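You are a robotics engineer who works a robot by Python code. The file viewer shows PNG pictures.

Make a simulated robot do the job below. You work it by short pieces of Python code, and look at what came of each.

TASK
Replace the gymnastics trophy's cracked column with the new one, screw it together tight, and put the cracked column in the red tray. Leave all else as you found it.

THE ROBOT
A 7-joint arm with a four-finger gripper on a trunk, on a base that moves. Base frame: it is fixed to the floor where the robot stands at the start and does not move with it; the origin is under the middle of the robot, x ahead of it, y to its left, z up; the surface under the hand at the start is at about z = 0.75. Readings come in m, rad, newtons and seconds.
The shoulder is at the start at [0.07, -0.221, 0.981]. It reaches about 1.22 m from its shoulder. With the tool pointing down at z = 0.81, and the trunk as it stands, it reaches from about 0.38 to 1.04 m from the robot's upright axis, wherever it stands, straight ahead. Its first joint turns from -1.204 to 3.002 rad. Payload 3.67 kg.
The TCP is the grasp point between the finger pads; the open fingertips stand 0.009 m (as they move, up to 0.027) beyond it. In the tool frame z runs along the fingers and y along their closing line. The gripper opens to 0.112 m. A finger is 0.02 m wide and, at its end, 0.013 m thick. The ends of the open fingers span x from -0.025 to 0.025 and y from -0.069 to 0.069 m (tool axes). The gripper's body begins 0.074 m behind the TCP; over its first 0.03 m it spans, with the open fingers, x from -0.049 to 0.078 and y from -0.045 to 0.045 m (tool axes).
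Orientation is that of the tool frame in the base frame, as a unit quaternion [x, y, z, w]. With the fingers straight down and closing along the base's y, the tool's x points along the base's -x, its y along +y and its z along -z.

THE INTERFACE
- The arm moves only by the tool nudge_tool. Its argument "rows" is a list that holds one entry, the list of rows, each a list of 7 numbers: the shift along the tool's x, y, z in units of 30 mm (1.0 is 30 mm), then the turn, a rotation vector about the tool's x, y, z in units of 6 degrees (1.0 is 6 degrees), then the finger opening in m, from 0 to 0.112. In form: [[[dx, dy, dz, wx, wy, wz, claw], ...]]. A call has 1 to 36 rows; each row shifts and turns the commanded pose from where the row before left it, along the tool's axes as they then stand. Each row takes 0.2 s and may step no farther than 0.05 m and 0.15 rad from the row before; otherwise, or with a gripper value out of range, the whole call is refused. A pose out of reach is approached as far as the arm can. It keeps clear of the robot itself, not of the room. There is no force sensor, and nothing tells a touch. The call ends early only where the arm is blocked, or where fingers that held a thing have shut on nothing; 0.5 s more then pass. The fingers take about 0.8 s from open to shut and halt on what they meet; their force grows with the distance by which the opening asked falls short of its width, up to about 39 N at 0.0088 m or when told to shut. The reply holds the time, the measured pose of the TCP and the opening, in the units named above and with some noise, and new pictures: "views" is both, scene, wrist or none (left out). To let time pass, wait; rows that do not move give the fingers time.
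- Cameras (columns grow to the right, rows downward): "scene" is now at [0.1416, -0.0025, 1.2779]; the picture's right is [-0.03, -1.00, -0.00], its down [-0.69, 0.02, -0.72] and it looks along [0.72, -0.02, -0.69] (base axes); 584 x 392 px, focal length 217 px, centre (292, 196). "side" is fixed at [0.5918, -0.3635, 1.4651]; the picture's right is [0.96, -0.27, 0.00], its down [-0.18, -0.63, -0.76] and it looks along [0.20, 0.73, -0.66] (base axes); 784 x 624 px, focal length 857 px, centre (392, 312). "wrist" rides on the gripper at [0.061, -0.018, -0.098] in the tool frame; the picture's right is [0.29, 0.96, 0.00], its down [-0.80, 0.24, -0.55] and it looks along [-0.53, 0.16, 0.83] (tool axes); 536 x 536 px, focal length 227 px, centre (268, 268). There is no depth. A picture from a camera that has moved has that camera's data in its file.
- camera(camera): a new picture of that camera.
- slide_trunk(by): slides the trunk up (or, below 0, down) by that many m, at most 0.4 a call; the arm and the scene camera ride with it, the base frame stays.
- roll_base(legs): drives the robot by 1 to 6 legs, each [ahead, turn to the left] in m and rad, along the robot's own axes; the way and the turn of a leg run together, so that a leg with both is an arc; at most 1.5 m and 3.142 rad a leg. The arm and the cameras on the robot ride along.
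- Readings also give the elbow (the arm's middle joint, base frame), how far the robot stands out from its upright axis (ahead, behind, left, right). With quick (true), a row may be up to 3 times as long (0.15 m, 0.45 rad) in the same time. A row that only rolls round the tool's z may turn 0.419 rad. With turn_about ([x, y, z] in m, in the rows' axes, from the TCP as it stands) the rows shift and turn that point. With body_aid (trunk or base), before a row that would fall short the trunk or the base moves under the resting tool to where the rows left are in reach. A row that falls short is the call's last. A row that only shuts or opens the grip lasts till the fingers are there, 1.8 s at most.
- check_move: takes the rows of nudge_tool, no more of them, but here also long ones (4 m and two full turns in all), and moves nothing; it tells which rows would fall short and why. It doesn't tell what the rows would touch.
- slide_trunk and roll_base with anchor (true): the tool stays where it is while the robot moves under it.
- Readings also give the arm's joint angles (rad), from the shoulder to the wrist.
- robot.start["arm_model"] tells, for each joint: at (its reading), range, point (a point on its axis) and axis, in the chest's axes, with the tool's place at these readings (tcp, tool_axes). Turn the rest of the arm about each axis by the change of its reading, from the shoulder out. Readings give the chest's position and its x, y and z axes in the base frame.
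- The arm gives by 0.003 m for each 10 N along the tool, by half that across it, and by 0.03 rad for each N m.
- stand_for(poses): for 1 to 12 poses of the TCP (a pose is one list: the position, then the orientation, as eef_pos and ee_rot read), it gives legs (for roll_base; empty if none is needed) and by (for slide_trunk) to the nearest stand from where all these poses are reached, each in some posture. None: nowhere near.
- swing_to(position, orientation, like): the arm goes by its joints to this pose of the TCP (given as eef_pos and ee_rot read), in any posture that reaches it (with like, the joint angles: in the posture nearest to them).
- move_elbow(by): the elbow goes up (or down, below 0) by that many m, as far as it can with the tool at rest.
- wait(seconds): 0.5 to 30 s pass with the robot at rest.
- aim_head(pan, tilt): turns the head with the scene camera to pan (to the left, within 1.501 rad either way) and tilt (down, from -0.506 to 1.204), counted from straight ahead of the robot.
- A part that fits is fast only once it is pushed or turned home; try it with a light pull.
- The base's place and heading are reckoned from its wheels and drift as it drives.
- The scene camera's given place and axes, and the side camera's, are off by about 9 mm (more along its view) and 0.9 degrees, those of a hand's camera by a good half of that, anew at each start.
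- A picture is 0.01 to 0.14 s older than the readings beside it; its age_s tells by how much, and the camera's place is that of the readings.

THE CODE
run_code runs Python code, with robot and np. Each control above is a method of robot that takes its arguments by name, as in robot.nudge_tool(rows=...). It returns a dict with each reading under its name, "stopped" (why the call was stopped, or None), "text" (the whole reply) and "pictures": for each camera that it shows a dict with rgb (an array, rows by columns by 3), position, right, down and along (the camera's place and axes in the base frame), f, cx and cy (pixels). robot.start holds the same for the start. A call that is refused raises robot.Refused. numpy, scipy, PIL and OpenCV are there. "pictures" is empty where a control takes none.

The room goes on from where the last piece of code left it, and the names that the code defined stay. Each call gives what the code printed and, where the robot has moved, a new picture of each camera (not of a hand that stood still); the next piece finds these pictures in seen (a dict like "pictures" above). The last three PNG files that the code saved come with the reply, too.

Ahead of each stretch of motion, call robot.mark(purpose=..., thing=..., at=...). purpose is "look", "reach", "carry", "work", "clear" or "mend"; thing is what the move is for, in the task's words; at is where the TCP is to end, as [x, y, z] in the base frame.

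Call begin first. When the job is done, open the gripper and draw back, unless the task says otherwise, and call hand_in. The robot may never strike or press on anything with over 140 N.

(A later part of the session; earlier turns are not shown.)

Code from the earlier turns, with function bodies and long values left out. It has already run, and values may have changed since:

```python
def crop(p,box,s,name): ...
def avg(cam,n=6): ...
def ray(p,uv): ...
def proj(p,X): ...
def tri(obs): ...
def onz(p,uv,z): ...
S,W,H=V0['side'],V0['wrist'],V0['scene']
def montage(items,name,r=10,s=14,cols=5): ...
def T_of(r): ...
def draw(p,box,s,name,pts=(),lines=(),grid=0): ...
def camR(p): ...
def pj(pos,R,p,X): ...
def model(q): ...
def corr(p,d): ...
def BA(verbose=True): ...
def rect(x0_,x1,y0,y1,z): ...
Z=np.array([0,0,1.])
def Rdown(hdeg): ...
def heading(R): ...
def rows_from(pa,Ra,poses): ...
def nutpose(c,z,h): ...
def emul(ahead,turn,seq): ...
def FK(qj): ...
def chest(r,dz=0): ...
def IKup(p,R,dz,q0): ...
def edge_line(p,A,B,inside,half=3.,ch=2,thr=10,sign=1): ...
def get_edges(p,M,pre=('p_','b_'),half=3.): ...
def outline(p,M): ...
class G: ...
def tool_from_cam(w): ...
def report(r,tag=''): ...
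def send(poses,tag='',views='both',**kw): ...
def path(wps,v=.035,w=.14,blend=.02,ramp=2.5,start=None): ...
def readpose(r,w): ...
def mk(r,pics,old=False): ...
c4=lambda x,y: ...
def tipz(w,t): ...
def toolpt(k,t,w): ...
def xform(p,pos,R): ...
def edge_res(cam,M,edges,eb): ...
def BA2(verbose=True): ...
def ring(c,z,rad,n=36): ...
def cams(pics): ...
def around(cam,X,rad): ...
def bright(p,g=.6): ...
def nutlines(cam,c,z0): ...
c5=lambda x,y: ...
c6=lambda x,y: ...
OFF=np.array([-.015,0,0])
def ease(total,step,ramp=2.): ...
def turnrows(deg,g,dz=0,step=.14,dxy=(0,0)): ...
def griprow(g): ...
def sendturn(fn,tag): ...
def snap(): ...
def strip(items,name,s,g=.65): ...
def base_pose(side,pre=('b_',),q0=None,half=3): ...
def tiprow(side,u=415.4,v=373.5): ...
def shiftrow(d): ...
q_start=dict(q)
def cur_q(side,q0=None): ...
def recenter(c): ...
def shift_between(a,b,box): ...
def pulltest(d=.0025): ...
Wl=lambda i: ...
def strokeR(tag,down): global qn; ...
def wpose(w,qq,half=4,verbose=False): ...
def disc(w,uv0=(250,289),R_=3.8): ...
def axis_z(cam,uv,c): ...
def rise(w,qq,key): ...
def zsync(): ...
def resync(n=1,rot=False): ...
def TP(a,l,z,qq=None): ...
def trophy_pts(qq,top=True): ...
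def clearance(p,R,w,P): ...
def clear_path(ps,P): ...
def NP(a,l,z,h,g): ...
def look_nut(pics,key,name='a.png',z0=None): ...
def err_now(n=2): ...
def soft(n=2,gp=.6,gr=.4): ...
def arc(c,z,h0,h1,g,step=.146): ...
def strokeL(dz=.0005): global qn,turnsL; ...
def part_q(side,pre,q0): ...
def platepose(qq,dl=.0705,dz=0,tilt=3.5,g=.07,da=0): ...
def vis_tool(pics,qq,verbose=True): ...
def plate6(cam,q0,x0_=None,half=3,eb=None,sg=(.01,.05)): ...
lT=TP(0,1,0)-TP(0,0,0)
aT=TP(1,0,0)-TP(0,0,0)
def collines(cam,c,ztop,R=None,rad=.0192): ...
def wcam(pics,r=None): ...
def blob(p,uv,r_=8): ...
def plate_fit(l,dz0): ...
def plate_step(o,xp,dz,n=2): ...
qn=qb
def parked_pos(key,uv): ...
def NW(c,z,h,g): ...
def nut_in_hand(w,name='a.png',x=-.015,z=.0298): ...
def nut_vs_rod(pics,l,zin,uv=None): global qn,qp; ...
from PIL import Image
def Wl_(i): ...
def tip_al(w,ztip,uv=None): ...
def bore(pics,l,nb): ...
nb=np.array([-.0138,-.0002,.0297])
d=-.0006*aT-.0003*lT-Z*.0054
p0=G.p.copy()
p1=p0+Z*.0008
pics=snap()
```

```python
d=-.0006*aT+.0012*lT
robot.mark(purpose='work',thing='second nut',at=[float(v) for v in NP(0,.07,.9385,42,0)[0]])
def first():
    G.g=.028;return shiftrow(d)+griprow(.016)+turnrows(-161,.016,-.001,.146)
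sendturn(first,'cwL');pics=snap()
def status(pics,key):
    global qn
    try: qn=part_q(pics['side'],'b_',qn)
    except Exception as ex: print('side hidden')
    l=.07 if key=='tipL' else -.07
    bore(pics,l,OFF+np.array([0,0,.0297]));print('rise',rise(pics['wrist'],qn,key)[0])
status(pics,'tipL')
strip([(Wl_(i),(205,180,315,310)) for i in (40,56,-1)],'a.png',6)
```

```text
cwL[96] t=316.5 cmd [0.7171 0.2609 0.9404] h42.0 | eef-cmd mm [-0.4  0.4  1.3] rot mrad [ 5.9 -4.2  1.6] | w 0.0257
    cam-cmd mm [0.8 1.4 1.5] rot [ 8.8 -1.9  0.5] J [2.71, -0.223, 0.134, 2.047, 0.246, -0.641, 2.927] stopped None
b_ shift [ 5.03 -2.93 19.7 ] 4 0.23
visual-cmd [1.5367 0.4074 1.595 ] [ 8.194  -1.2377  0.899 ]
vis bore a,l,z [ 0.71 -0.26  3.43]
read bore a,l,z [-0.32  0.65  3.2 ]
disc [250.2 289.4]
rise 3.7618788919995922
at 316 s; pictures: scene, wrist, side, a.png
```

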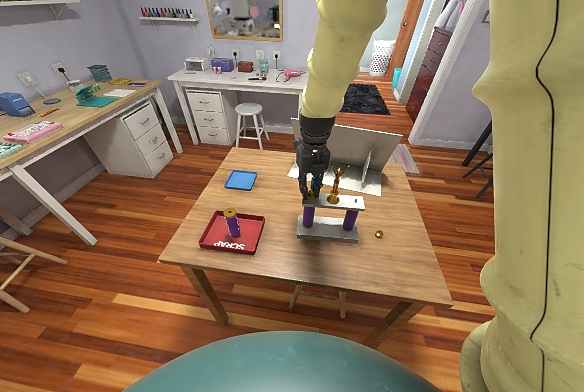

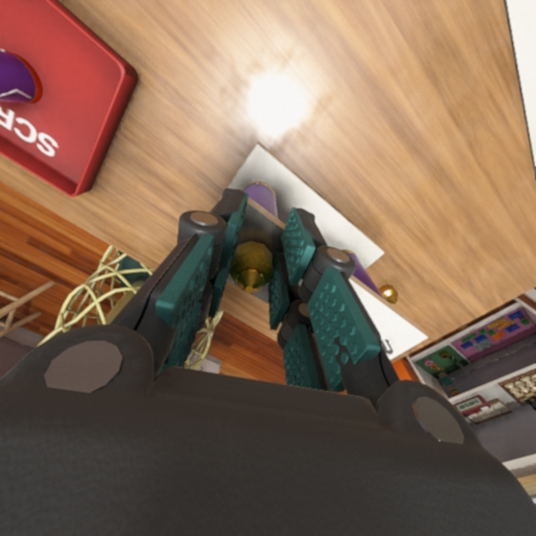

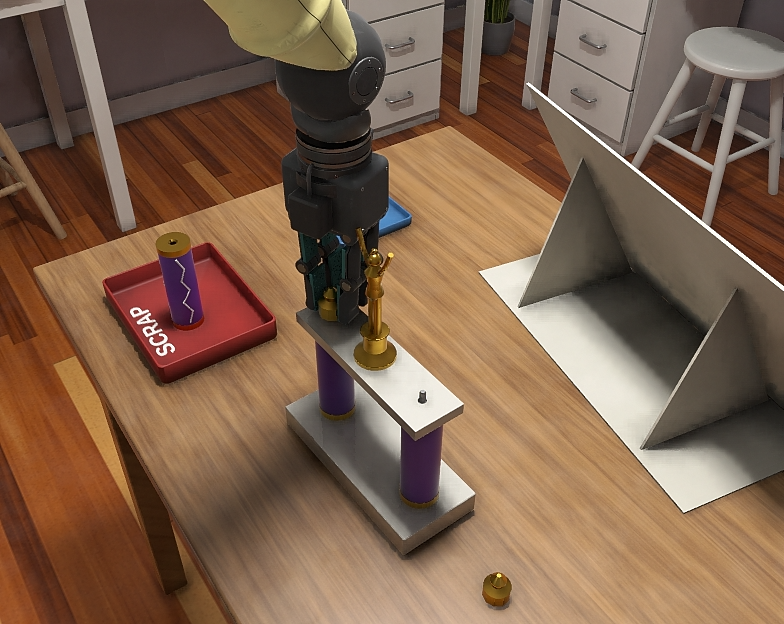

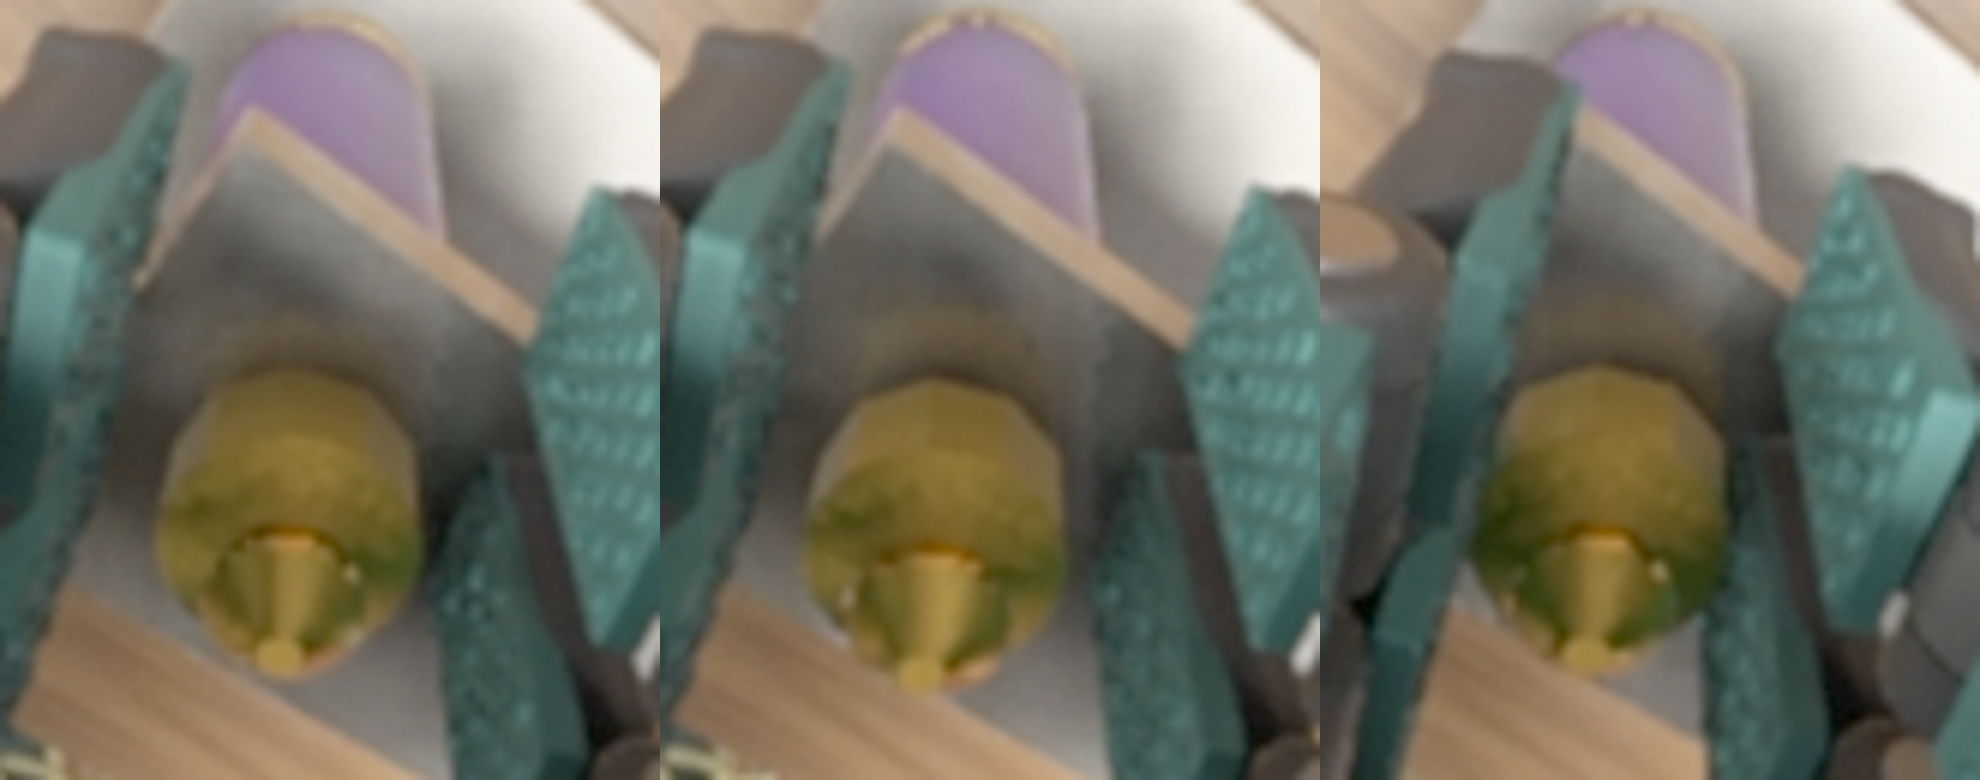

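```python
def cycle(key,deg,dzb=.0002,dz=-.00065,dxy=(0,0),fdeg=None):
    sendturn(lambda:griprow(.037)+turnrows(deg,.037,dzb,.146,dxy),'back');pics=snap();status(pics,key)
    sendturn(lambda:griprow(.016)+turnrows(-(fdeg or deg),.016,dz,.146),'cw');pics=snap();status(pics,key);return pics
for k in range(2): pics=cycle('tipL',162)
strip([(G.log[i]['pics']['side'],(305,280,355,335)) for i in (56,96,98,100)]+[(S,(300,280,350,335))],'a.png',8)
```

```text
back[97] t=321.6 cmd [0.6923 0.2447 0.9406] h204.0 | eef-cmd mm [ 0.4 -0.1  0.8] rot mrad [ 8.2 -0.3  0.2] | w 0.0371
    cam-cmd mm [0.3 1.6 2.8] rot [ 3.7 -0.8 -0.1] J [2.55, 0.333, 0.557, 2.117, -0.81, -0.805, 1.047] stopped None
b_ shift [ 5.03 -2.9  19.79] 4 0.22
visual-cmd [0.3323 1.0648 1.4421] [5.9557 3.0109 5.5488]
vis bore a,l,z [-0.33  0.84  3.57]
read bore a,l,z [-0.31  0.39  3.97]
disc [249.2 288.6]
rise 3.3730634796292454
cw[98] t=326.7 cmd [0.7171 0.2609 0.9399] h42.0 | eef-cmd mm [-0.5  0.2  1.1] rot mrad [1.9 0.7 5.3] | w 0.0258
    cam-cmd mm [-1.2  1.1  1.2] rot [ 3.  -1.3  3.2] J [2.71, -0.225, 0.133, 2.047, 0.248, -0.646, 2.922] stopped None
b_ shift [ 5.02 -2.93 19.82] 4 0.22
visual-cmd [0.7801 0.4906 1.2658] [2.3315 1.4061 5.5784]
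vis bore a,l,z [-0.05 -0.12  2.74]
read bore a,l,z [-1.49  0.66  2.6 ]
disc [250.2 288.6]
rise 2.9229019408826935
back[99] t=331.9 cmd [0.6923 0.2447 0.9401] h204.0 | eef-cmd mm [ 1.  -1.   0.9] rot mrad [ 6.7 -2.7  4.1] | w 0.0367
    cam-cmd mm [1.8 0.  1.2] rot [ 3.9 -3.4  0.7] J [2.548, 0.339, 0.56, 2.119, -0.824, -0.808, 1.058] stopped None
b_ shift [ 5.05 -2.87 19.26] 4 0.21
visual-cmd [ 0.9354 -0.5094  1.2904] [ 6.8897 -0.9638  7.0262]
vis bore a,l,z [-0.28 -0.86  3.02]
read bore a,l,z [ 0.22 -1.16  2.76]
disc [253.  289.8]
rise 3.034170906796651
cw[100] t=337.1 cmd [0.7171 0.2609 0.9395] h42.0 | eef-cmd mm [-0.1  0.6  0.2] rot mrad [ 5.9 -4.2 -1. ] | w 0.0255
    cam-cmd mm [-0.5  1.3  1.9] rot [ 6.4 -0.9 -2.3] J [2.71, -0.223, 0.133, 2.049, 0.248, -0.639, 2.927] stopped None
b_ shift [ 5.03 -2.96 19.99] 4 0.23
visual-cmd [ 1.1355 -0.2017  0.8615] [ 6.6942 -0.1017 -1.8652]
vis bore a,l,z [ 0.09 -0.65  1.82]
read bore a,l,z [-0.75  0.93  2.  ]
disc [250.2 288.6]
rise 2.329797981934178
at 337 s; pictures: scene, wrist, side, a.png
```

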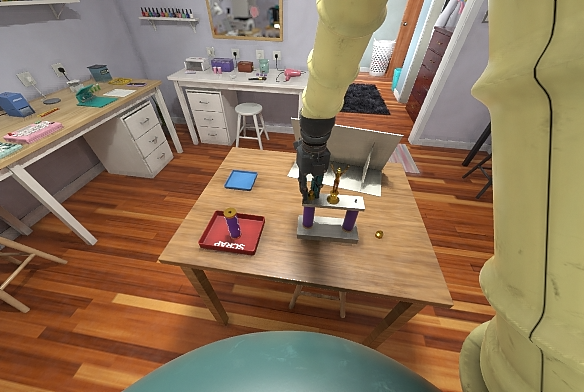

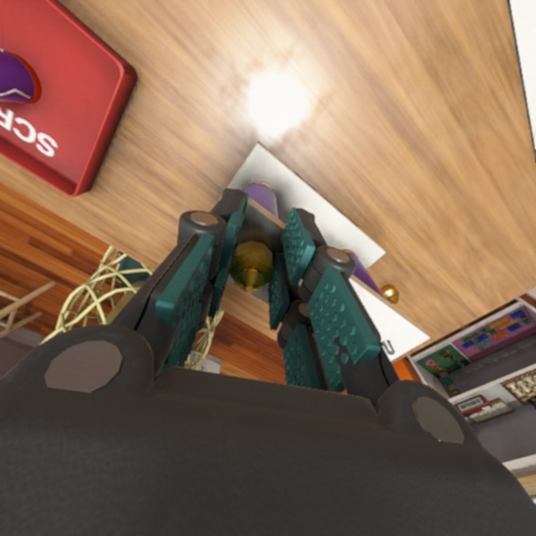

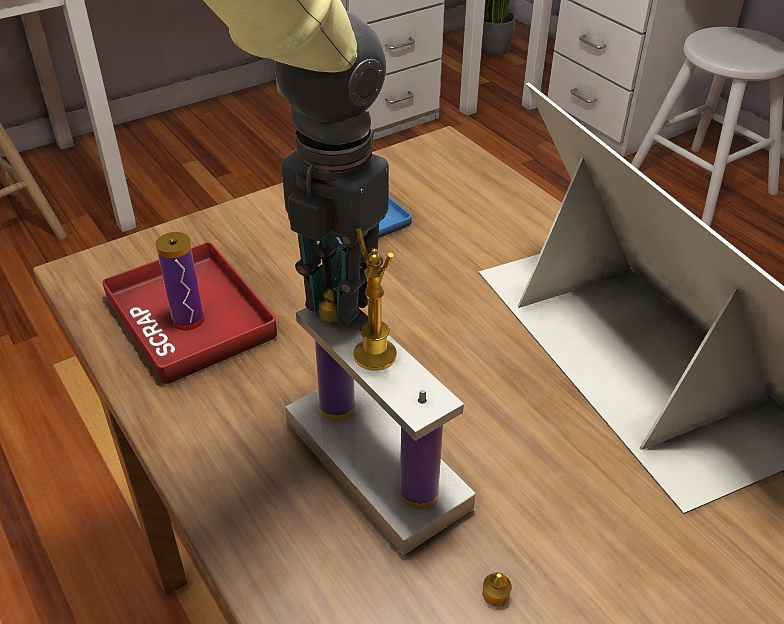

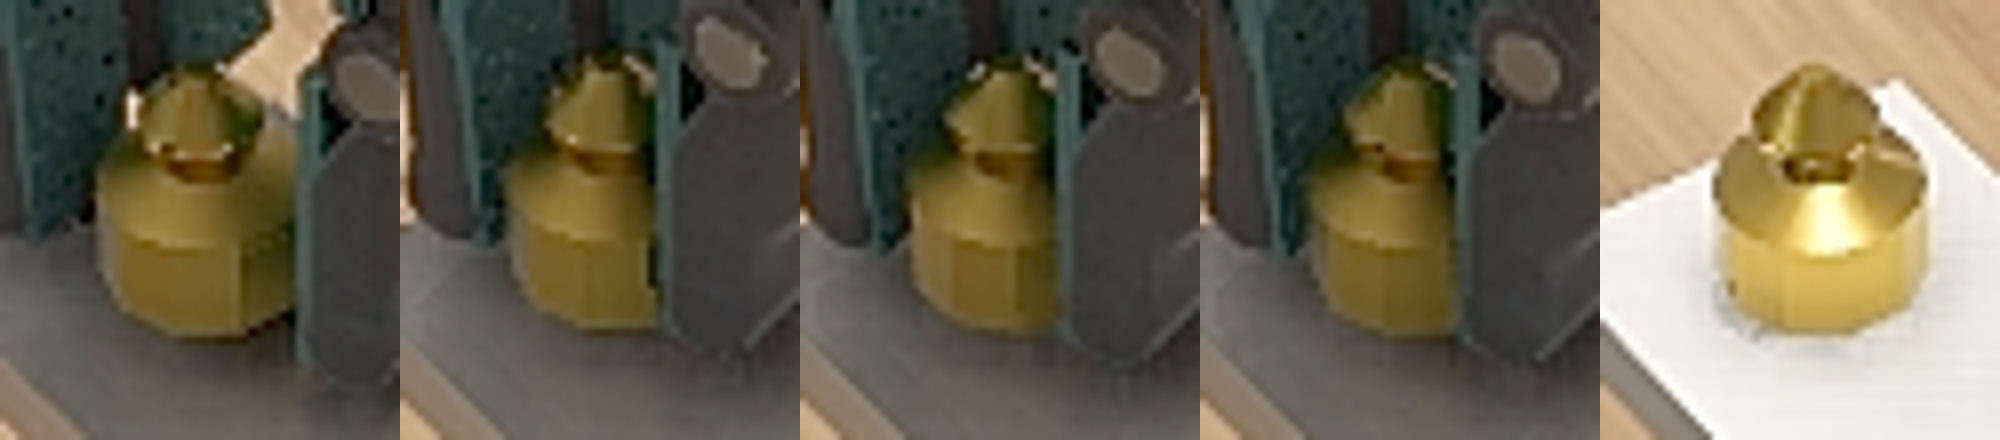

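```python
totL=485
for k in range(4):
    y0=qn['yaw'];pics=cycle('tipL',162,.0001,-.00052);totL+=162
    if abs(qn['yaw']-y0)>.008:break
print(totL)
strip([(G.log[i]['pics']['side'],(305,280,355,335)) for i in (100,102,104,106,-1)],'a.png',8)
```

```text
back[101] t=342.3 cmd [0.6923 0.2447 0.9396] h204.0 | eef-cmd mm [-2.4 -0.5  2.2] rot mrad [ 4.7 -3.1  2.2] | w 0.0374
    cam-cmd mm [-1.6  1.5  1.6] rot [ 3.  -4.7  2.8] J [2.545, 0.339, 0.564, 2.121, -0.829, -0.806, 1.063] stopped None
b_ shift [ 5.   -2.86 19.75] 4 0.21
visual-cmd [-0.6815  1.6796  1.6061] [0.9756 1.9719 5.3711]
vis bore a,l,z [-1.06  1.58  2.71]
read bore a,l,z [-2.54  0.89  3.08]
disc [247.4 289.6]
rise 2.4951139686318453
cw[102] t=347.6 cmd [0.7171 0.2609 0.9391] h42.0 | eef-cmd mm [-0.6  0.9  1.8] rot mrad [ 7.8 -3.5  1.6] | w 0.0259
    cam-cmd mm [-0.7  3.1  2.2] rot [ 8.2 -0.6  2.8] J [2.707, -0.218, 0.136, 2.047, 0.239, -0.637, 2.932] stopped None
b_ shift [ 5.   -2.95 20.11] 4 0.22
visual-cmd [1.635  1.1746 1.8301] [7.3912 0.0408 3.275 ]
vis bore a,l,z [1.12 0.38 2.36]
read bore a,l,z [-0.66  2.03  2.5 ]
disc [249.8 289.8]
rise 2.1825578014720954
back[103] t=352.8 cmd [0.6923 0.2447 0.9392] h204.0 | eef-cmd mm [-1.3  0.4  2.8] rot mrad [ 5.2 -5.   6.1] | w 0.0367
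    cam-cmd mm [0.1 0.7 2.6] rot [ 3.7 -4.5  3.3] J [2.541, 0.342, 0.565, 2.119, -0.833, -0.808, 1.061] stopped None
b_ shift [ 5.   -2.89 20.06] 4 0.22
visual-cmd [-0.0725  0.5571  2.5019] [ 8.1656 -0.0425 10.7908]
vis bore a,l,z [-0.74  0.6   3.26]
read bore a,l,z [-1.11  0.53  3.51]
disc [249.6 288.4]
rise 2.1818128217550687
cw[104] t=357.9 cmd [0.7171 0.2609 0.9387] h42.0 | eef-cmd mm [-0.9  0.4  2.5] rot mrad [ 9.6 -2.7  5.3] | w 0.0256
    cam-cmd mm [-0.9  1.4  2.4] rot [ 8.2 -2.5  4.1] J [2.709, -0.213, 0.141, 2.049, 0.229, -0.635, 2.939] stopped None
b_ shift [ 4.84 -2.89 21.57] 4 0.22
visual-cmd [0.7293 0.6558 2.063 ] [ 7.455  -0.9088  5.1597]
vis bore a,l,z [0.35 0.08 2.17]
read bore a,l,z [-1.    0.94  2.55]
disc [250.  288.4]
rise 1.8318700251957583
back[105] t=363.0 cmd [0.6923 0.2447 0.9388] h204.0 | eef-cmd mm [-1.5 -0.8  1.9] rot mrad [ 7.1 -4.6  4.1] | w 0.0373
    cam-cmd mm [-0.   0.4  2.1] rot [ 5.7 -5.1  4.1] J [2.546, 0.339, 0.562, 2.121, -0.829, -0.806, 1.061] stopped None
b_ shift [ 4.85 -2.87 21.55] 4 0.23
visual-cmd [0.1594 0.0014 2.6004] [ 7.6063 -1.8792  8.9431]
vis bore a,l,z [-0.44 -0.14  2.96]
read bore a,l,z [-1.31 -0.15  2.43]
disc [251.8 288.6]
rise 1.9895159276577918
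cw[106] t=368.1 cmd [0.7171 0.2609 0.9382] h42.0 | eef-cmd mm [-0.6  0.   2.5] rot mrad [ 7.7 -3.4  5.3] | w 0.0262
    cam-cmd mm [0.2 1.3 3.3] rot [ 8.4 -2.6  5.3] J [2.707, -0.211, 0.141, 2.051, 0.225, -0.634, 2.939] stopped None
b_ shift [ 4.76 -2.69 22.  ] 4 0.2
visual-cmd [0.4855 0.863  2.5173] [ 7.5931 -0.955   6.207 ]
vis bore a,l,z [0.24 0.13 2.2 ]
read bore a,l,z [-0.42  0.19  2.54]
disc [250.2 287.6]
rise 1.2654600462943084
back[107] t=373.5 cmd [0.6923 0.2447 0.9383] h204.0 | eef-cmd mm [-0.4 -0.6  3.9] rot mrad [ 7.1 -4.6  4.1] | w 0.0370
    cam-cmd mm [1.2 0.3 2.4] rot [ 3.7 -5.8 -0.4] J [2.543, 0.344, 0.565, 2.121, -0.834, -0.81, 1.066] stopped None
b_ shift [ 4.81 -2.75 21.68] 4 0.19
visual-cmd [ 0.1287 -0.3353  2.4226] [ 8.8065 -1.0785  8.9982]
vis bore a,l,z [-0.6  -0.53  2.36]
read bore a,l,z [-0.19 -0.73  3.1 ]
disc [252.6 288.8]
rise 1.1978964770996243
cw[108] t=379.0 cmd [0.7171 0.2609 0.9378] h42.0 | eef-cmd mm [0.5 0.3 3.9] rot mrad [3.7 1.4 5.3] | w 0.0255
    cam-cmd mm [-1.1  0.6  3.8] rot [5.4 2.  5.7] J [2.707, -0.206, 0.145, 2.046, 0.211, -0.642, 2.955] stopped None
b_ shift [ 4.77 -2.69 21.78] 4 0.2
visual-cmd [0.8894 0.1811 2.6942] [5.2631 3.6265 6.8679]
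vis bore a,l,z [ 0.19 -0.67  2.03]
read bore a,l,z [-0.79 -0.    3.14]
disc [250.4 287.4]
rise 1.2518284469974046
1133
at 379 s; pictures: scene, wrist, side, a.png
```

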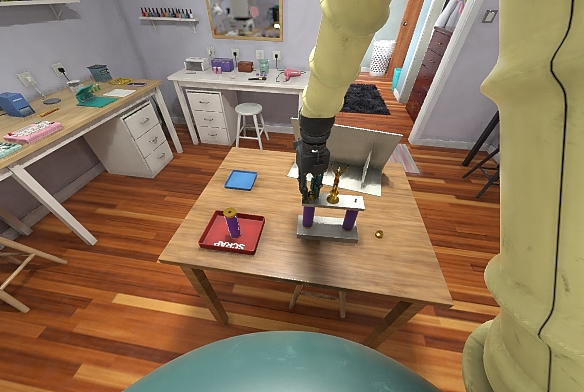

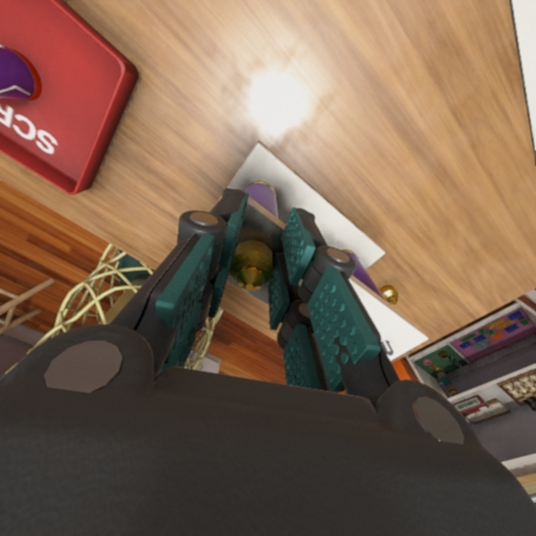

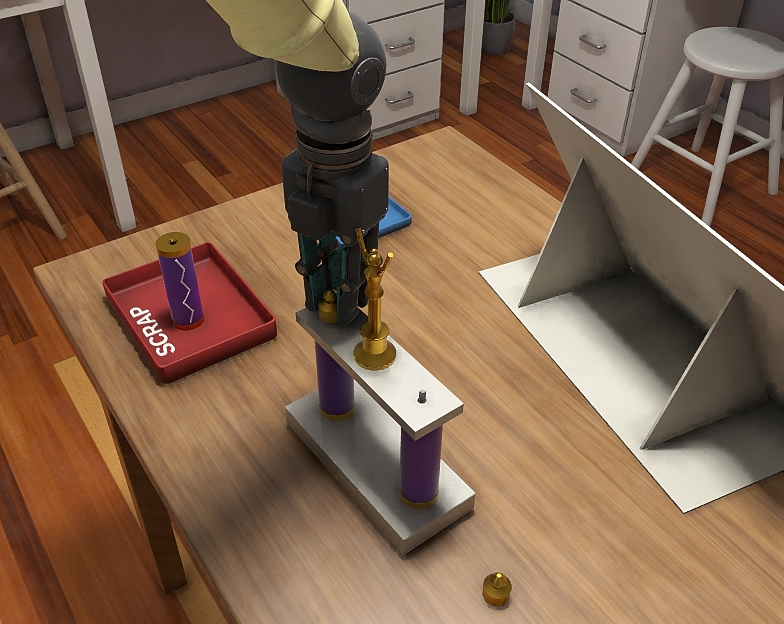

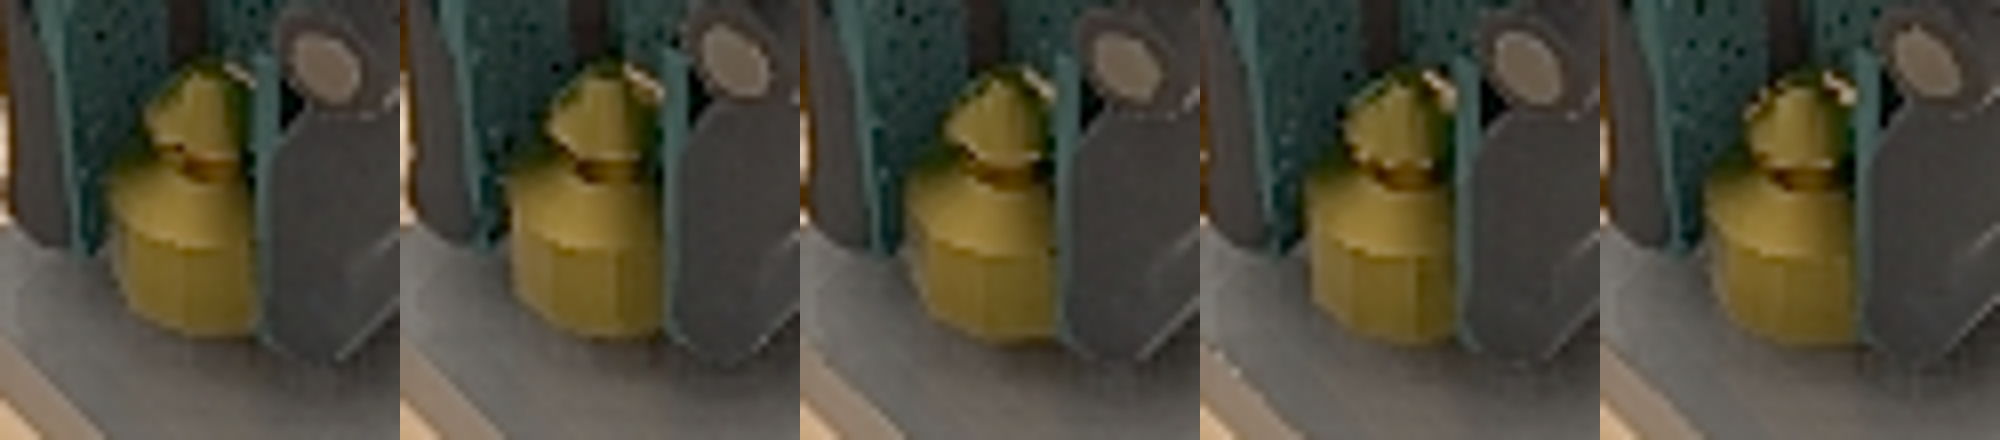

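```python
soft(2,.8,.4)
pics=cycle('tipL',162,-.0012,-.00045);totL+=162
y0=qn['yaw'];print(totL)
if abs(y0-q_start['yaw']-.0218)<.006:
    pics=cycle('tipL',162,-.0001,-.0003,fdeg=110);totL+=110
print(totL)
strip([(Wl_(i),(205,180,315,310)) for i in (-3,-2,-1)],'a.png',6)
```

```text
back[109] t=384.3 cmd [0.6923 0.2448 0.9393] h204.1 | eef-cmd mm [-1.2 -0.8 -1.6] rot mrad [ 6.7 -1.5 -1.2] | w 0.0371
    cam-cmd mm [-1.3 -0.1 -1. ] rot [ 5.  -1.7  0.2] J [2.538, 0.347, 0.567, 2.122, -0.841, -0.806, 1.072] stopped None
b_ shift [ 4.82 -2.72 21.46] 4 0.2
visual-cmd [ 0.3534 -0.672  -0.7662] [7.7877 0.4743 5.641 ]
vis bore a,l,z [-0.47 -0.89  0.17]
read bore a,l,z [-1.85 -0.27 -0.39]
disc [252.8 290.8]
rise 0.7493012643293268
cw[110] t=389.4 cmd [0.7172 0.261  0.9389] h42.1 | eef-cmd mm [-0.8 -0.5 -1.1] rot mrad [ 6.5 -4.6  2. ] | w 0.0262
    cam-cmd mm [-0.8  1.9 -1.2] rot [ 8.2 -2.5  1.7] J [2.704, -0.208, 0.145, 2.051, 0.216, -0.627, 2.951] stopped None
b_ shift [ 4.8  -2.62 21.21] 4 0.39
visual-cmd [ 0.928   0.1691 -1.3368] [ 8.0899 -2.2321  1.8273]
vis bore a,l,z [ 0.43 -0.55 -0.99]
read bore a,l,z [-0.93  0.55 -0.84]
disc [249.6 290.4]
rise 0.8237917833178837
1295
back[111] t=394.7 cmd [0.6923 0.2448 0.9388] h204.1 | eef-cmd mm [-0.7 -0.3 -0.4] rot mrad [ 2.3 -0.4  2.7] | w 0.0368
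    cam-cmd mm [-0.1  0.2 -0.4] rot [-0.  -0.5  1.7] J [2.536, 0.346, 0.569, 2.119, -0.838, -0.813, 1.066] stopped None
b_ shift [ 4.82 -2.65 21.06] 4 0.33
visual-cmd [-0.2243  0.1631  0.3679] [ 4.1662  1.8995 10.606 ]
vis bore a,l,z [-0.84  0.02  0.72]
read bore a,l,z [-1.04 -0.35 -0.02]
disc [251.2 289.8]
rise 0.472355894303233
cw[112] t=398.6 cmd [0.705  0.2659 0.9385] h94.1 | eef-cmd mm [-0.8  0.5  0.5] rot mrad [3.7 0.9 0.9] | w 0.0259
    cam-cmd mm [-1.1  1.1 -0.9] rot [6.3 2.  0.1] J [2.672, -0.031, 0.288, 2.063, -0.166, -0.621, 2.405] stopped None
b_ shift [ 4.71 -2.79 22.67] 3 0.21
visual-cmd [0.9155 0.4379 0.1235] [6.0144 3.2118 3.2542]
vis bore a,l,z [ 0.62 -0.16  0.08]
read bore a,l,z [-0.97  0.81 -0.24]
disc [249.8 288.6]
rise 1.12835882197122
1405
at 399 s; pictures: scene, wrist, side, a.png
```

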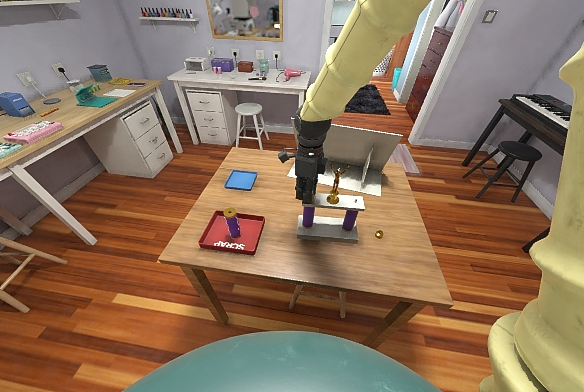

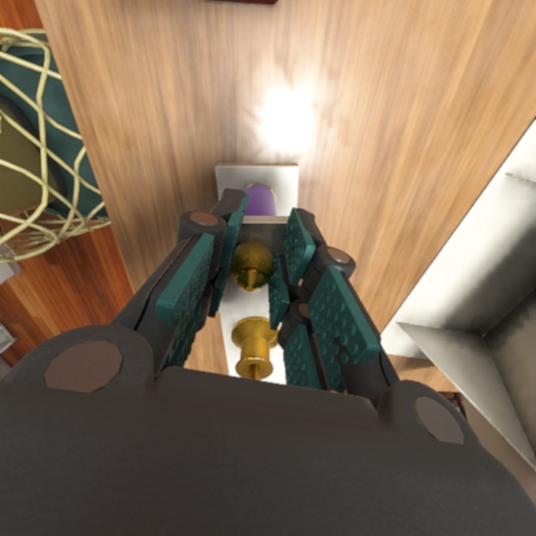

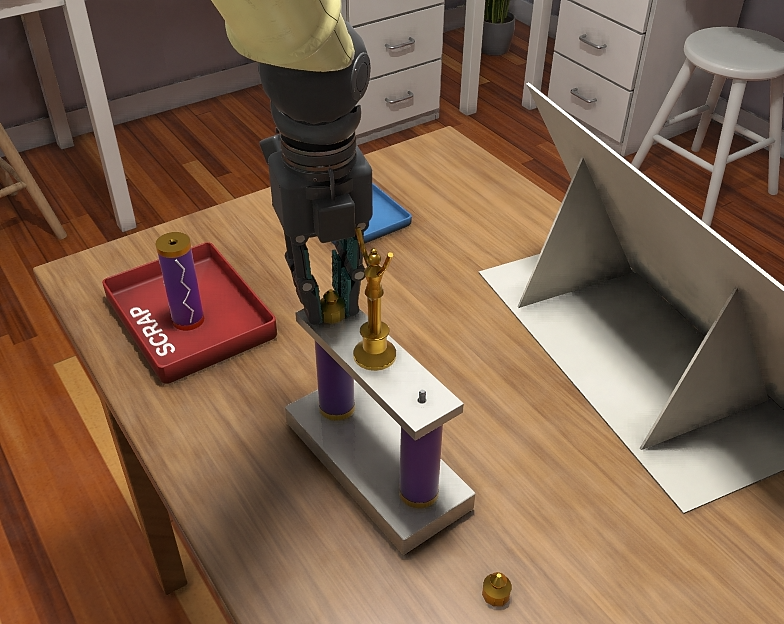

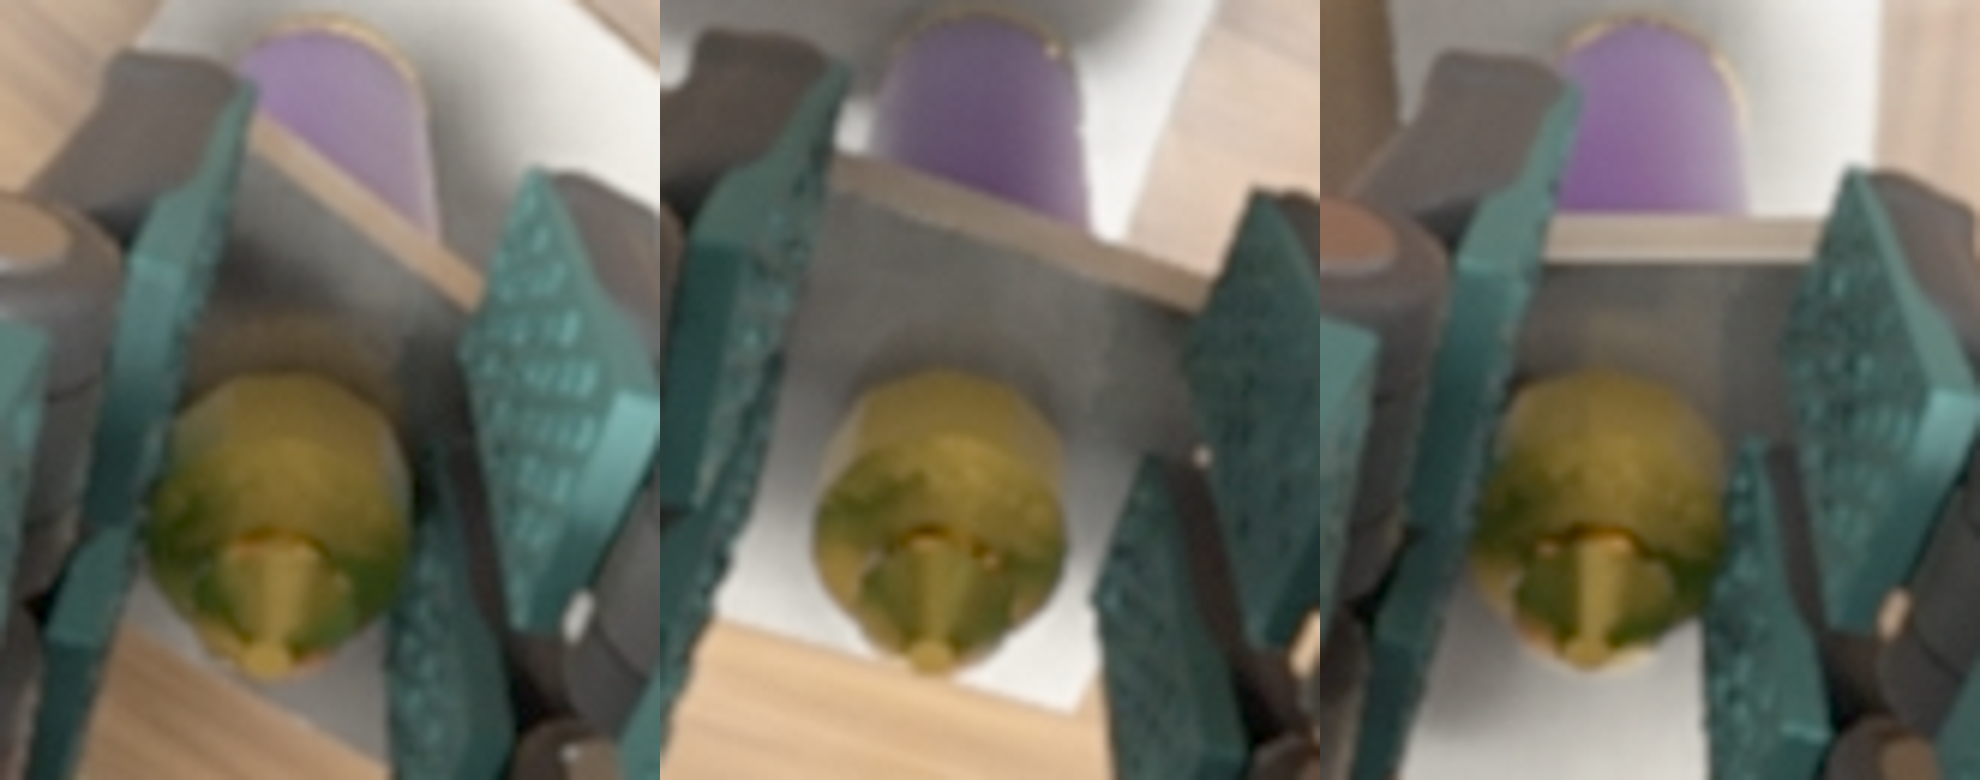

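```python
def creep(deg,key,dz=-.00004):
    global qn
    y0=qn['yaw'];prev=G.log[-1]['pics']
    sendturn(lambda:turnrows(-deg,G.g,dz,.12),'tighten');pics=snap()
    sh=shift_between(prev['side'],pics['side'],(385,515,430,560))
    p,R=readpose(G.r,pics['wrist']);ez=(R*G.R.inv()).as_rotvec()[2]*1e3
    print('corner shift',sh,'ez',round(ez,1));return pics,sh,ez
for k in range(4):
    pics,sh,ez=creep(13,'tipL');totL+=13
    if np.hypot(*sh)>1 or ez>12:break
print(totL)
strip([(Wl_(i),(215,225,290,305)) for i in range(112,len(G.log))],'a.png',5)
strip([(G.log[i]['pics']['side'],(305,280,355,335)) for i in range(112,len(G.log))],'b.png',8)
```

```text
tighten[113] t=399.6 cmd [0.7084 0.2657 0.9385] h81.1 | eef-cmd mm [-0.5 -0.2 -1. ] rot mrad [ 7.8 -1.5 -2.9] | w 0.0259
    cam-cmd mm [0.5 1.9 0.4] rot [ 8.1  0.3 -1.9] J [2.683, -0.08, 0.25, 2.058, -0.061, -0.614, 2.538] stopped None
corner shift [-0.01  0.01] ez -2.4
tighten[114] t=400.5 cmd [0.7116 0.2648 0.9385] h68.1 | eef-cmd mm [0.3 0.1 0.9] rot mrad [ 7.4 -2.6  7.1] | w 0.0259
    cam-cmd mm [-0.3  0.9  0.2] rot [ 4.1 -0.2  5.4] J [2.69, -0.113, 0.223, 2.053, 0.01, -0.616, 2.688] stopped None
corner shift [ 0.02 -0.01] ez 6.3
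tighten[115] t=401.5 cmd [0.7146 0.2632 0.9384] h55.1 | eef-cmd mm [-0.   0.4  0.3] rot mrad [ 7.  -3.6 10.6] | w 0.0259
    cam-cmd mm [-0.6  1.9 -0.7] rot [ 8.3 -2.9 10.6] J [2.698, -0.159, 0.185, 2.053, 0.112, -0.616, 2.815] stopped None
corner shift [0.01 0.  ] ez 10.6
tighten[116] t=402.6 cmd [0.7172 0.261  0.9384] h42.1 | eef-cmd mm [ 0.2 -0.5  0.8] rot mrad [ 6.5 -4.6 12.8] | w 0.0259
    cam-cmd mm [-1.2  1.4 -0.1] rot [ 8.7 -3.3  9.2] J [2.704, -0.199, 0.152, 2.053, 0.201, -0.623, 2.957] stopped None
corner shift [-0.01  0.  ] ez 11.0
1457
at 403 s; pictures: scene, wrist, side, a.png, b.png
```

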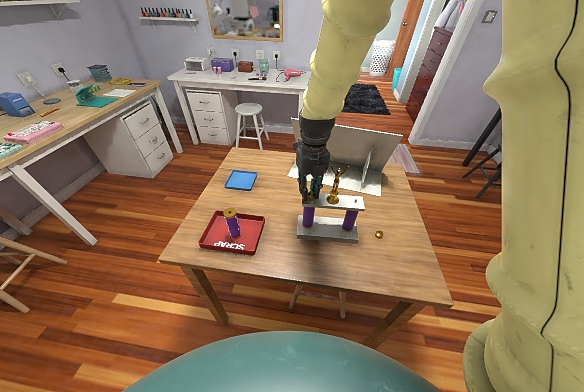

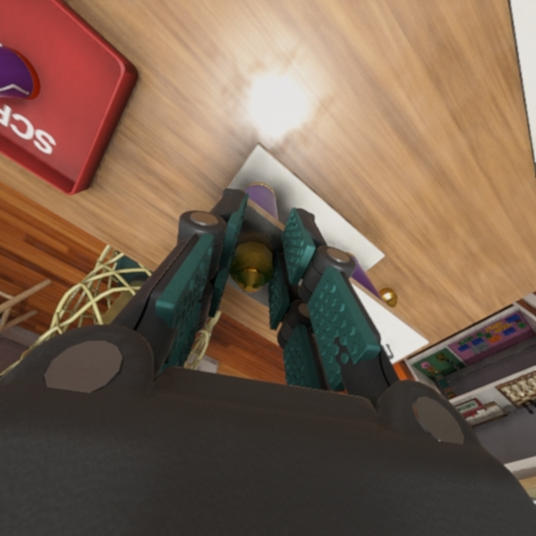

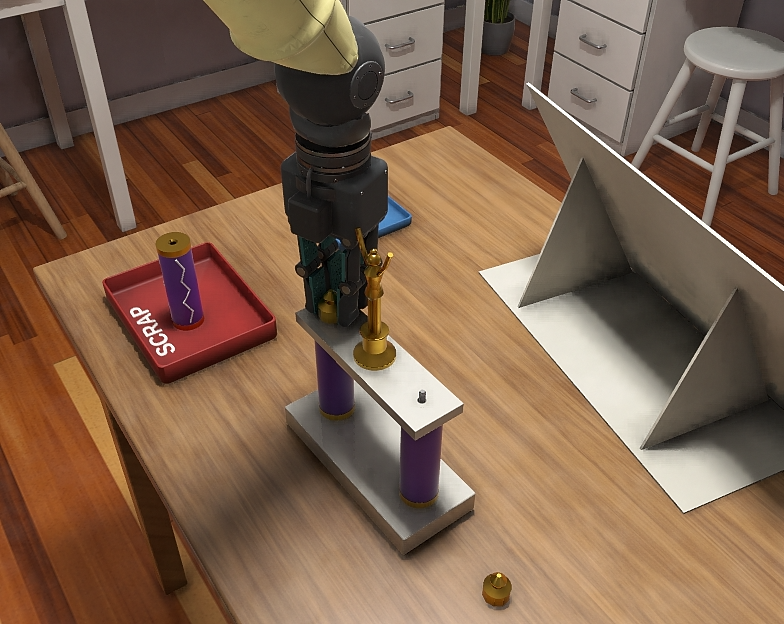

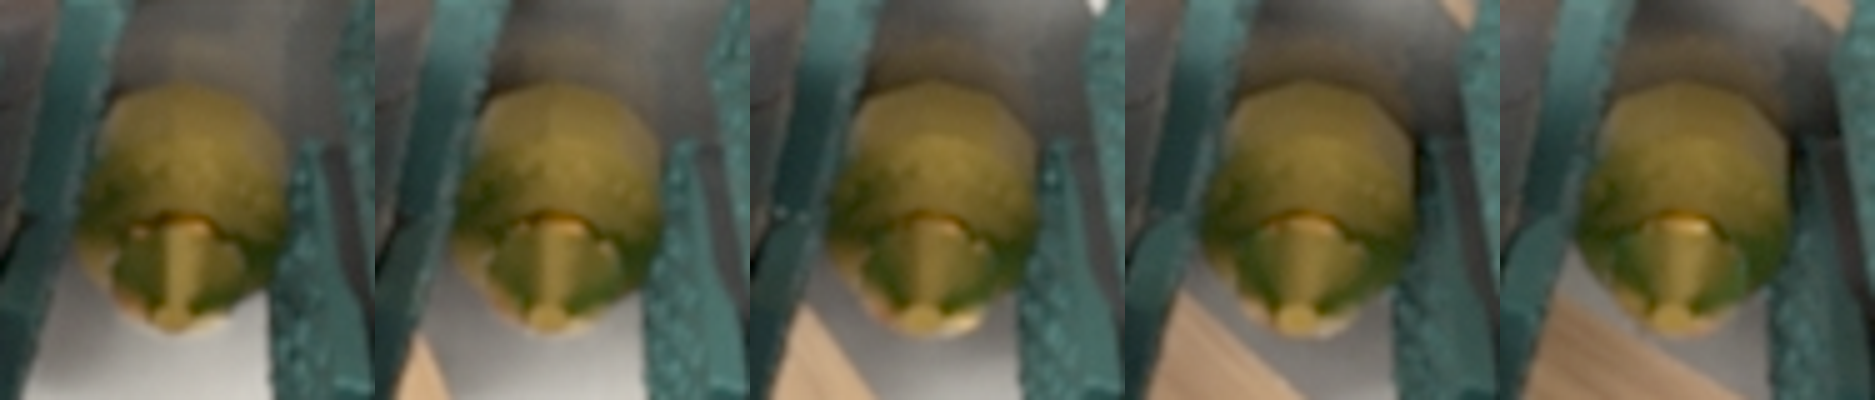

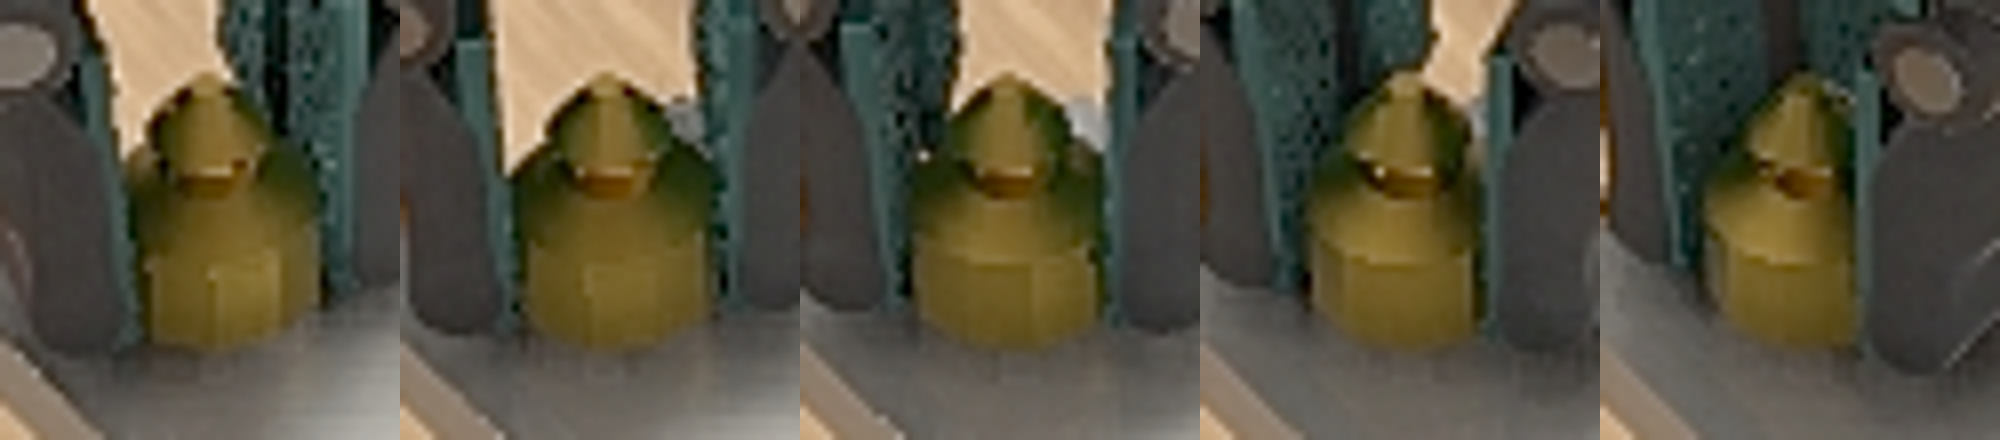

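```python
sendturn(lambda:griprow(.037)+turnrows(108,.037,0,.146),'back');pics=snap();status(pics,'tipL');i0=len(G.log)
prev=pics
sendturn(lambda:griprow(.016)+turnrows(-14,.016,-.0002,.12),'tighten');pics=snap();totL+=14
sh=shift_between(prev['side'],pics['side'],(385,515,430,560));print(sh)
if np.hypot(*sh)<1:
  for k in range(3):
    pics,sh,ez=creep(14,'tipL');totL+=14
    if np.hypot(*sh)>1 or ez>20:break
print(totL);status(pics,'tipL')
strip([(Wl_(i),(215,225,290,305)) for i in range(i0-1,len(G.log))],'a.png',5)
```

```text
back[117] t=406.4 cmd [0.693  0.2584 0.9384] h150.1 | eef-cmd mm [-0.5 -1.4  2. ] rot mrad [ 5.2 -3.3  4.5] | w 0.0373
    cam-cmd mm [-1.5 -0.7  0.7] rot [ 0.4 -1.9  3.4] J [2.623, 0.152, 0.428, 2.1, -0.545, -0.679, 1.77] stopped None
b_ shift [ 4.74 -2.66 21.62] 3 0.23
visual-cmd [-0.0359  0.2686  0.5229] [-0.4693 -2.1105  4.3479]
vis bore a,l,z [-0.39 -0.26  0.44]
read bore a,l,z [-1.73 -1.05  1.25]
disc [245.  284.2]
rise -3.2155005050044543
tighten[118] t=408.1 cmd [0.6952 0.2613 0.9382] h136.1 | eef-cmd mm [-0.8 -0.5 -0.1] rot mrad [-2.7 -1.2 14.7] | w 0.0257
    cam-cmd mm [-2.2  1.2  1.5] rot [-3.8  0.4 10.9] J [2.635, 0.105, 0.396, 2.086, -0.457, -0.663, 1.93] stopped None
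[-0.06  0.04]
tighten[119] t=409.4 cmd [0.6981 0.2636 0.9381] h122.1 | eef-cmd mm [-1.6 -0.1 -0.3] rot mrad [-0.2 -0.3  9.2] | w 0.0259
    cam-cmd mm [-0.5  0.9  1.5] rot [0.7 1.5 7.7] J [2.648, 0.063, 0.363, 2.077, -0.372, -0.649, 2.098] stopped None
corner shift [-0.01 -0.01] ez 8.5
tighten[120] t=410.8 cmd [0.7014 0.2652 0.9381] h108.1 | eef-cmd mm [-0.8  0.3  0.9] rot mrad [ 1.2 -1.6  3.7] | w 0.0257
    cam-cmd mm [0.5 1.  0.4] rot [0.7 0.  2.6] J [2.663, 0.007, 0.321, 2.07, -0.26, -0.628, 2.248] stopped None
corner shift [0.01 0.01] ez 3.2
tighten[121] t=412.1 cmd [0.705  0.2659 0.9381] h94.1 | eef-cmd mm [-1.4 -0.8  0.1] rot mrad [ 3.8 -1.9  6.5] | w 0.0259
    cam-cmd mm [-2.1  2.2  0.7] rot [ 4.2 -1.4  5. ] J [2.674, -0.035, 0.286, 2.063, -0.164, -0.62, 2.4] stopped None
corner shift [0.   0.01] ez 5.7
1513
b_ shift [ 4.55 -2.78 24.04] 3 0.22
visual-cmd [ 0.4036 -0.1865  0.3798] [3.4354 0.903  9.9486]
vis bore a,l,z [ 0.29 -0.74 -0.1 ]
read bore a,l,z [-1.35  0.85 -0.07]
disc [250.2 287.6]
rise 0.18976980642977315
at 412 s; pictures: scene, wrist, side, a.png
```

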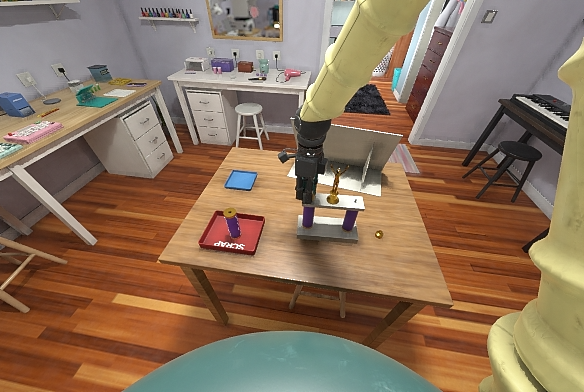

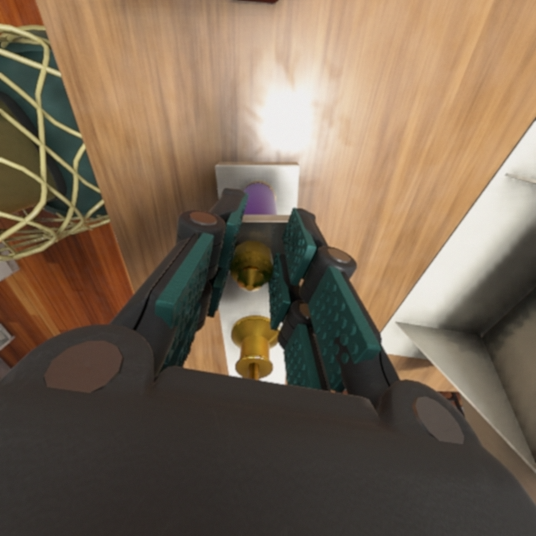

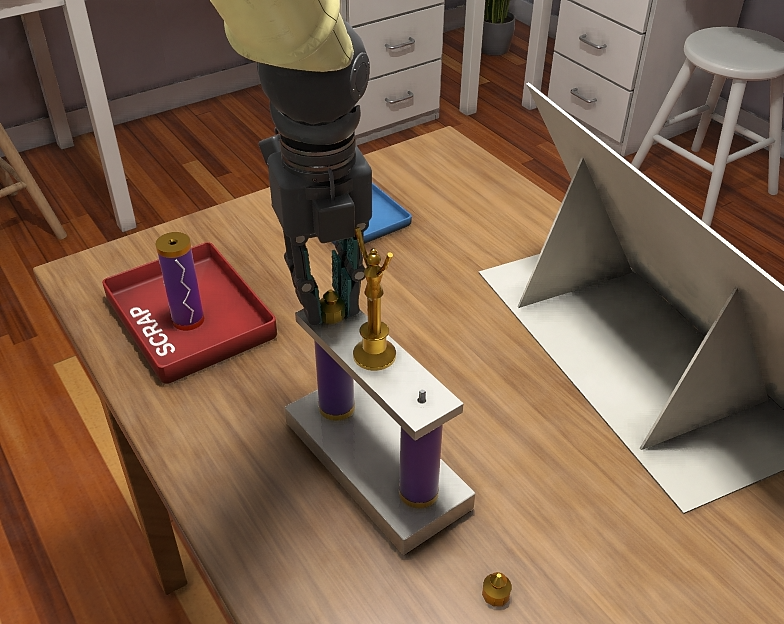

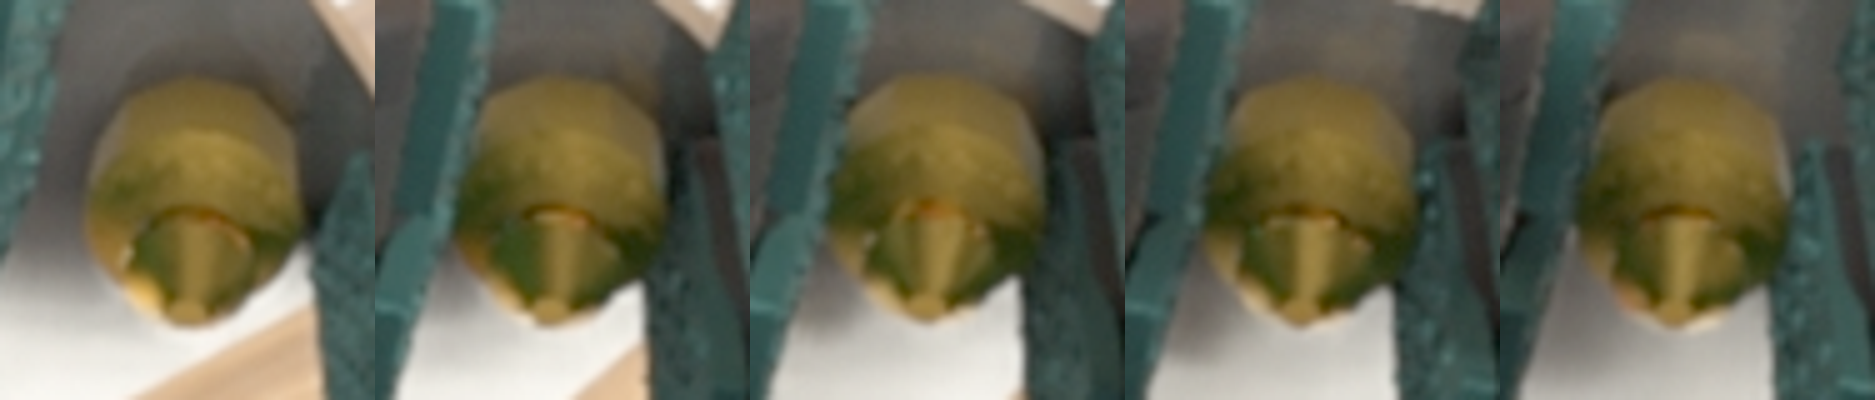

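```python
def strip2(items,name,s,ch=None):
    ims=[]
    for p,box in items:
        a=np.asarray(p['rgb'],float)[box[1]:box[3],box[0]:box[2]]
        Y=(a[...,0]+a[...,1])/2-1.1*a[...,2];L=a[...,0]
        rows=[]
        for A in(Y,L):
            lo,hi=np.percentile(A[Y>15],[2,99.5]) if A is L else np.percentile(A,[2,99.5])
            rows.append(np.clip((A-lo)/(hi-lo),0,1))
        im=Image.fromarray((255*np.vstack(rows)).astype(np.uint8));ims.append(im.resize((im.width*s,im.height*s),Image.BICUBIC))
    Mi=Image.new('L',(sum(i.width for i in ims),max(i.height for i in ims)));x=0
    for i in ims:Mi.paste(i,(x,0));x+=i.width
    Mi.save(name)
strip2([(Wl_(i),(226,232,280,280)) for i in (116,118,119,120,121)],'a.png',7)
strip2([(G.log[i]['pics']['side'],(314,285,350,330)) for i in (112,113,114,115,120,121)],'b.png',9)
```

```text
at 412 s; pictures: a.png, b.png
```

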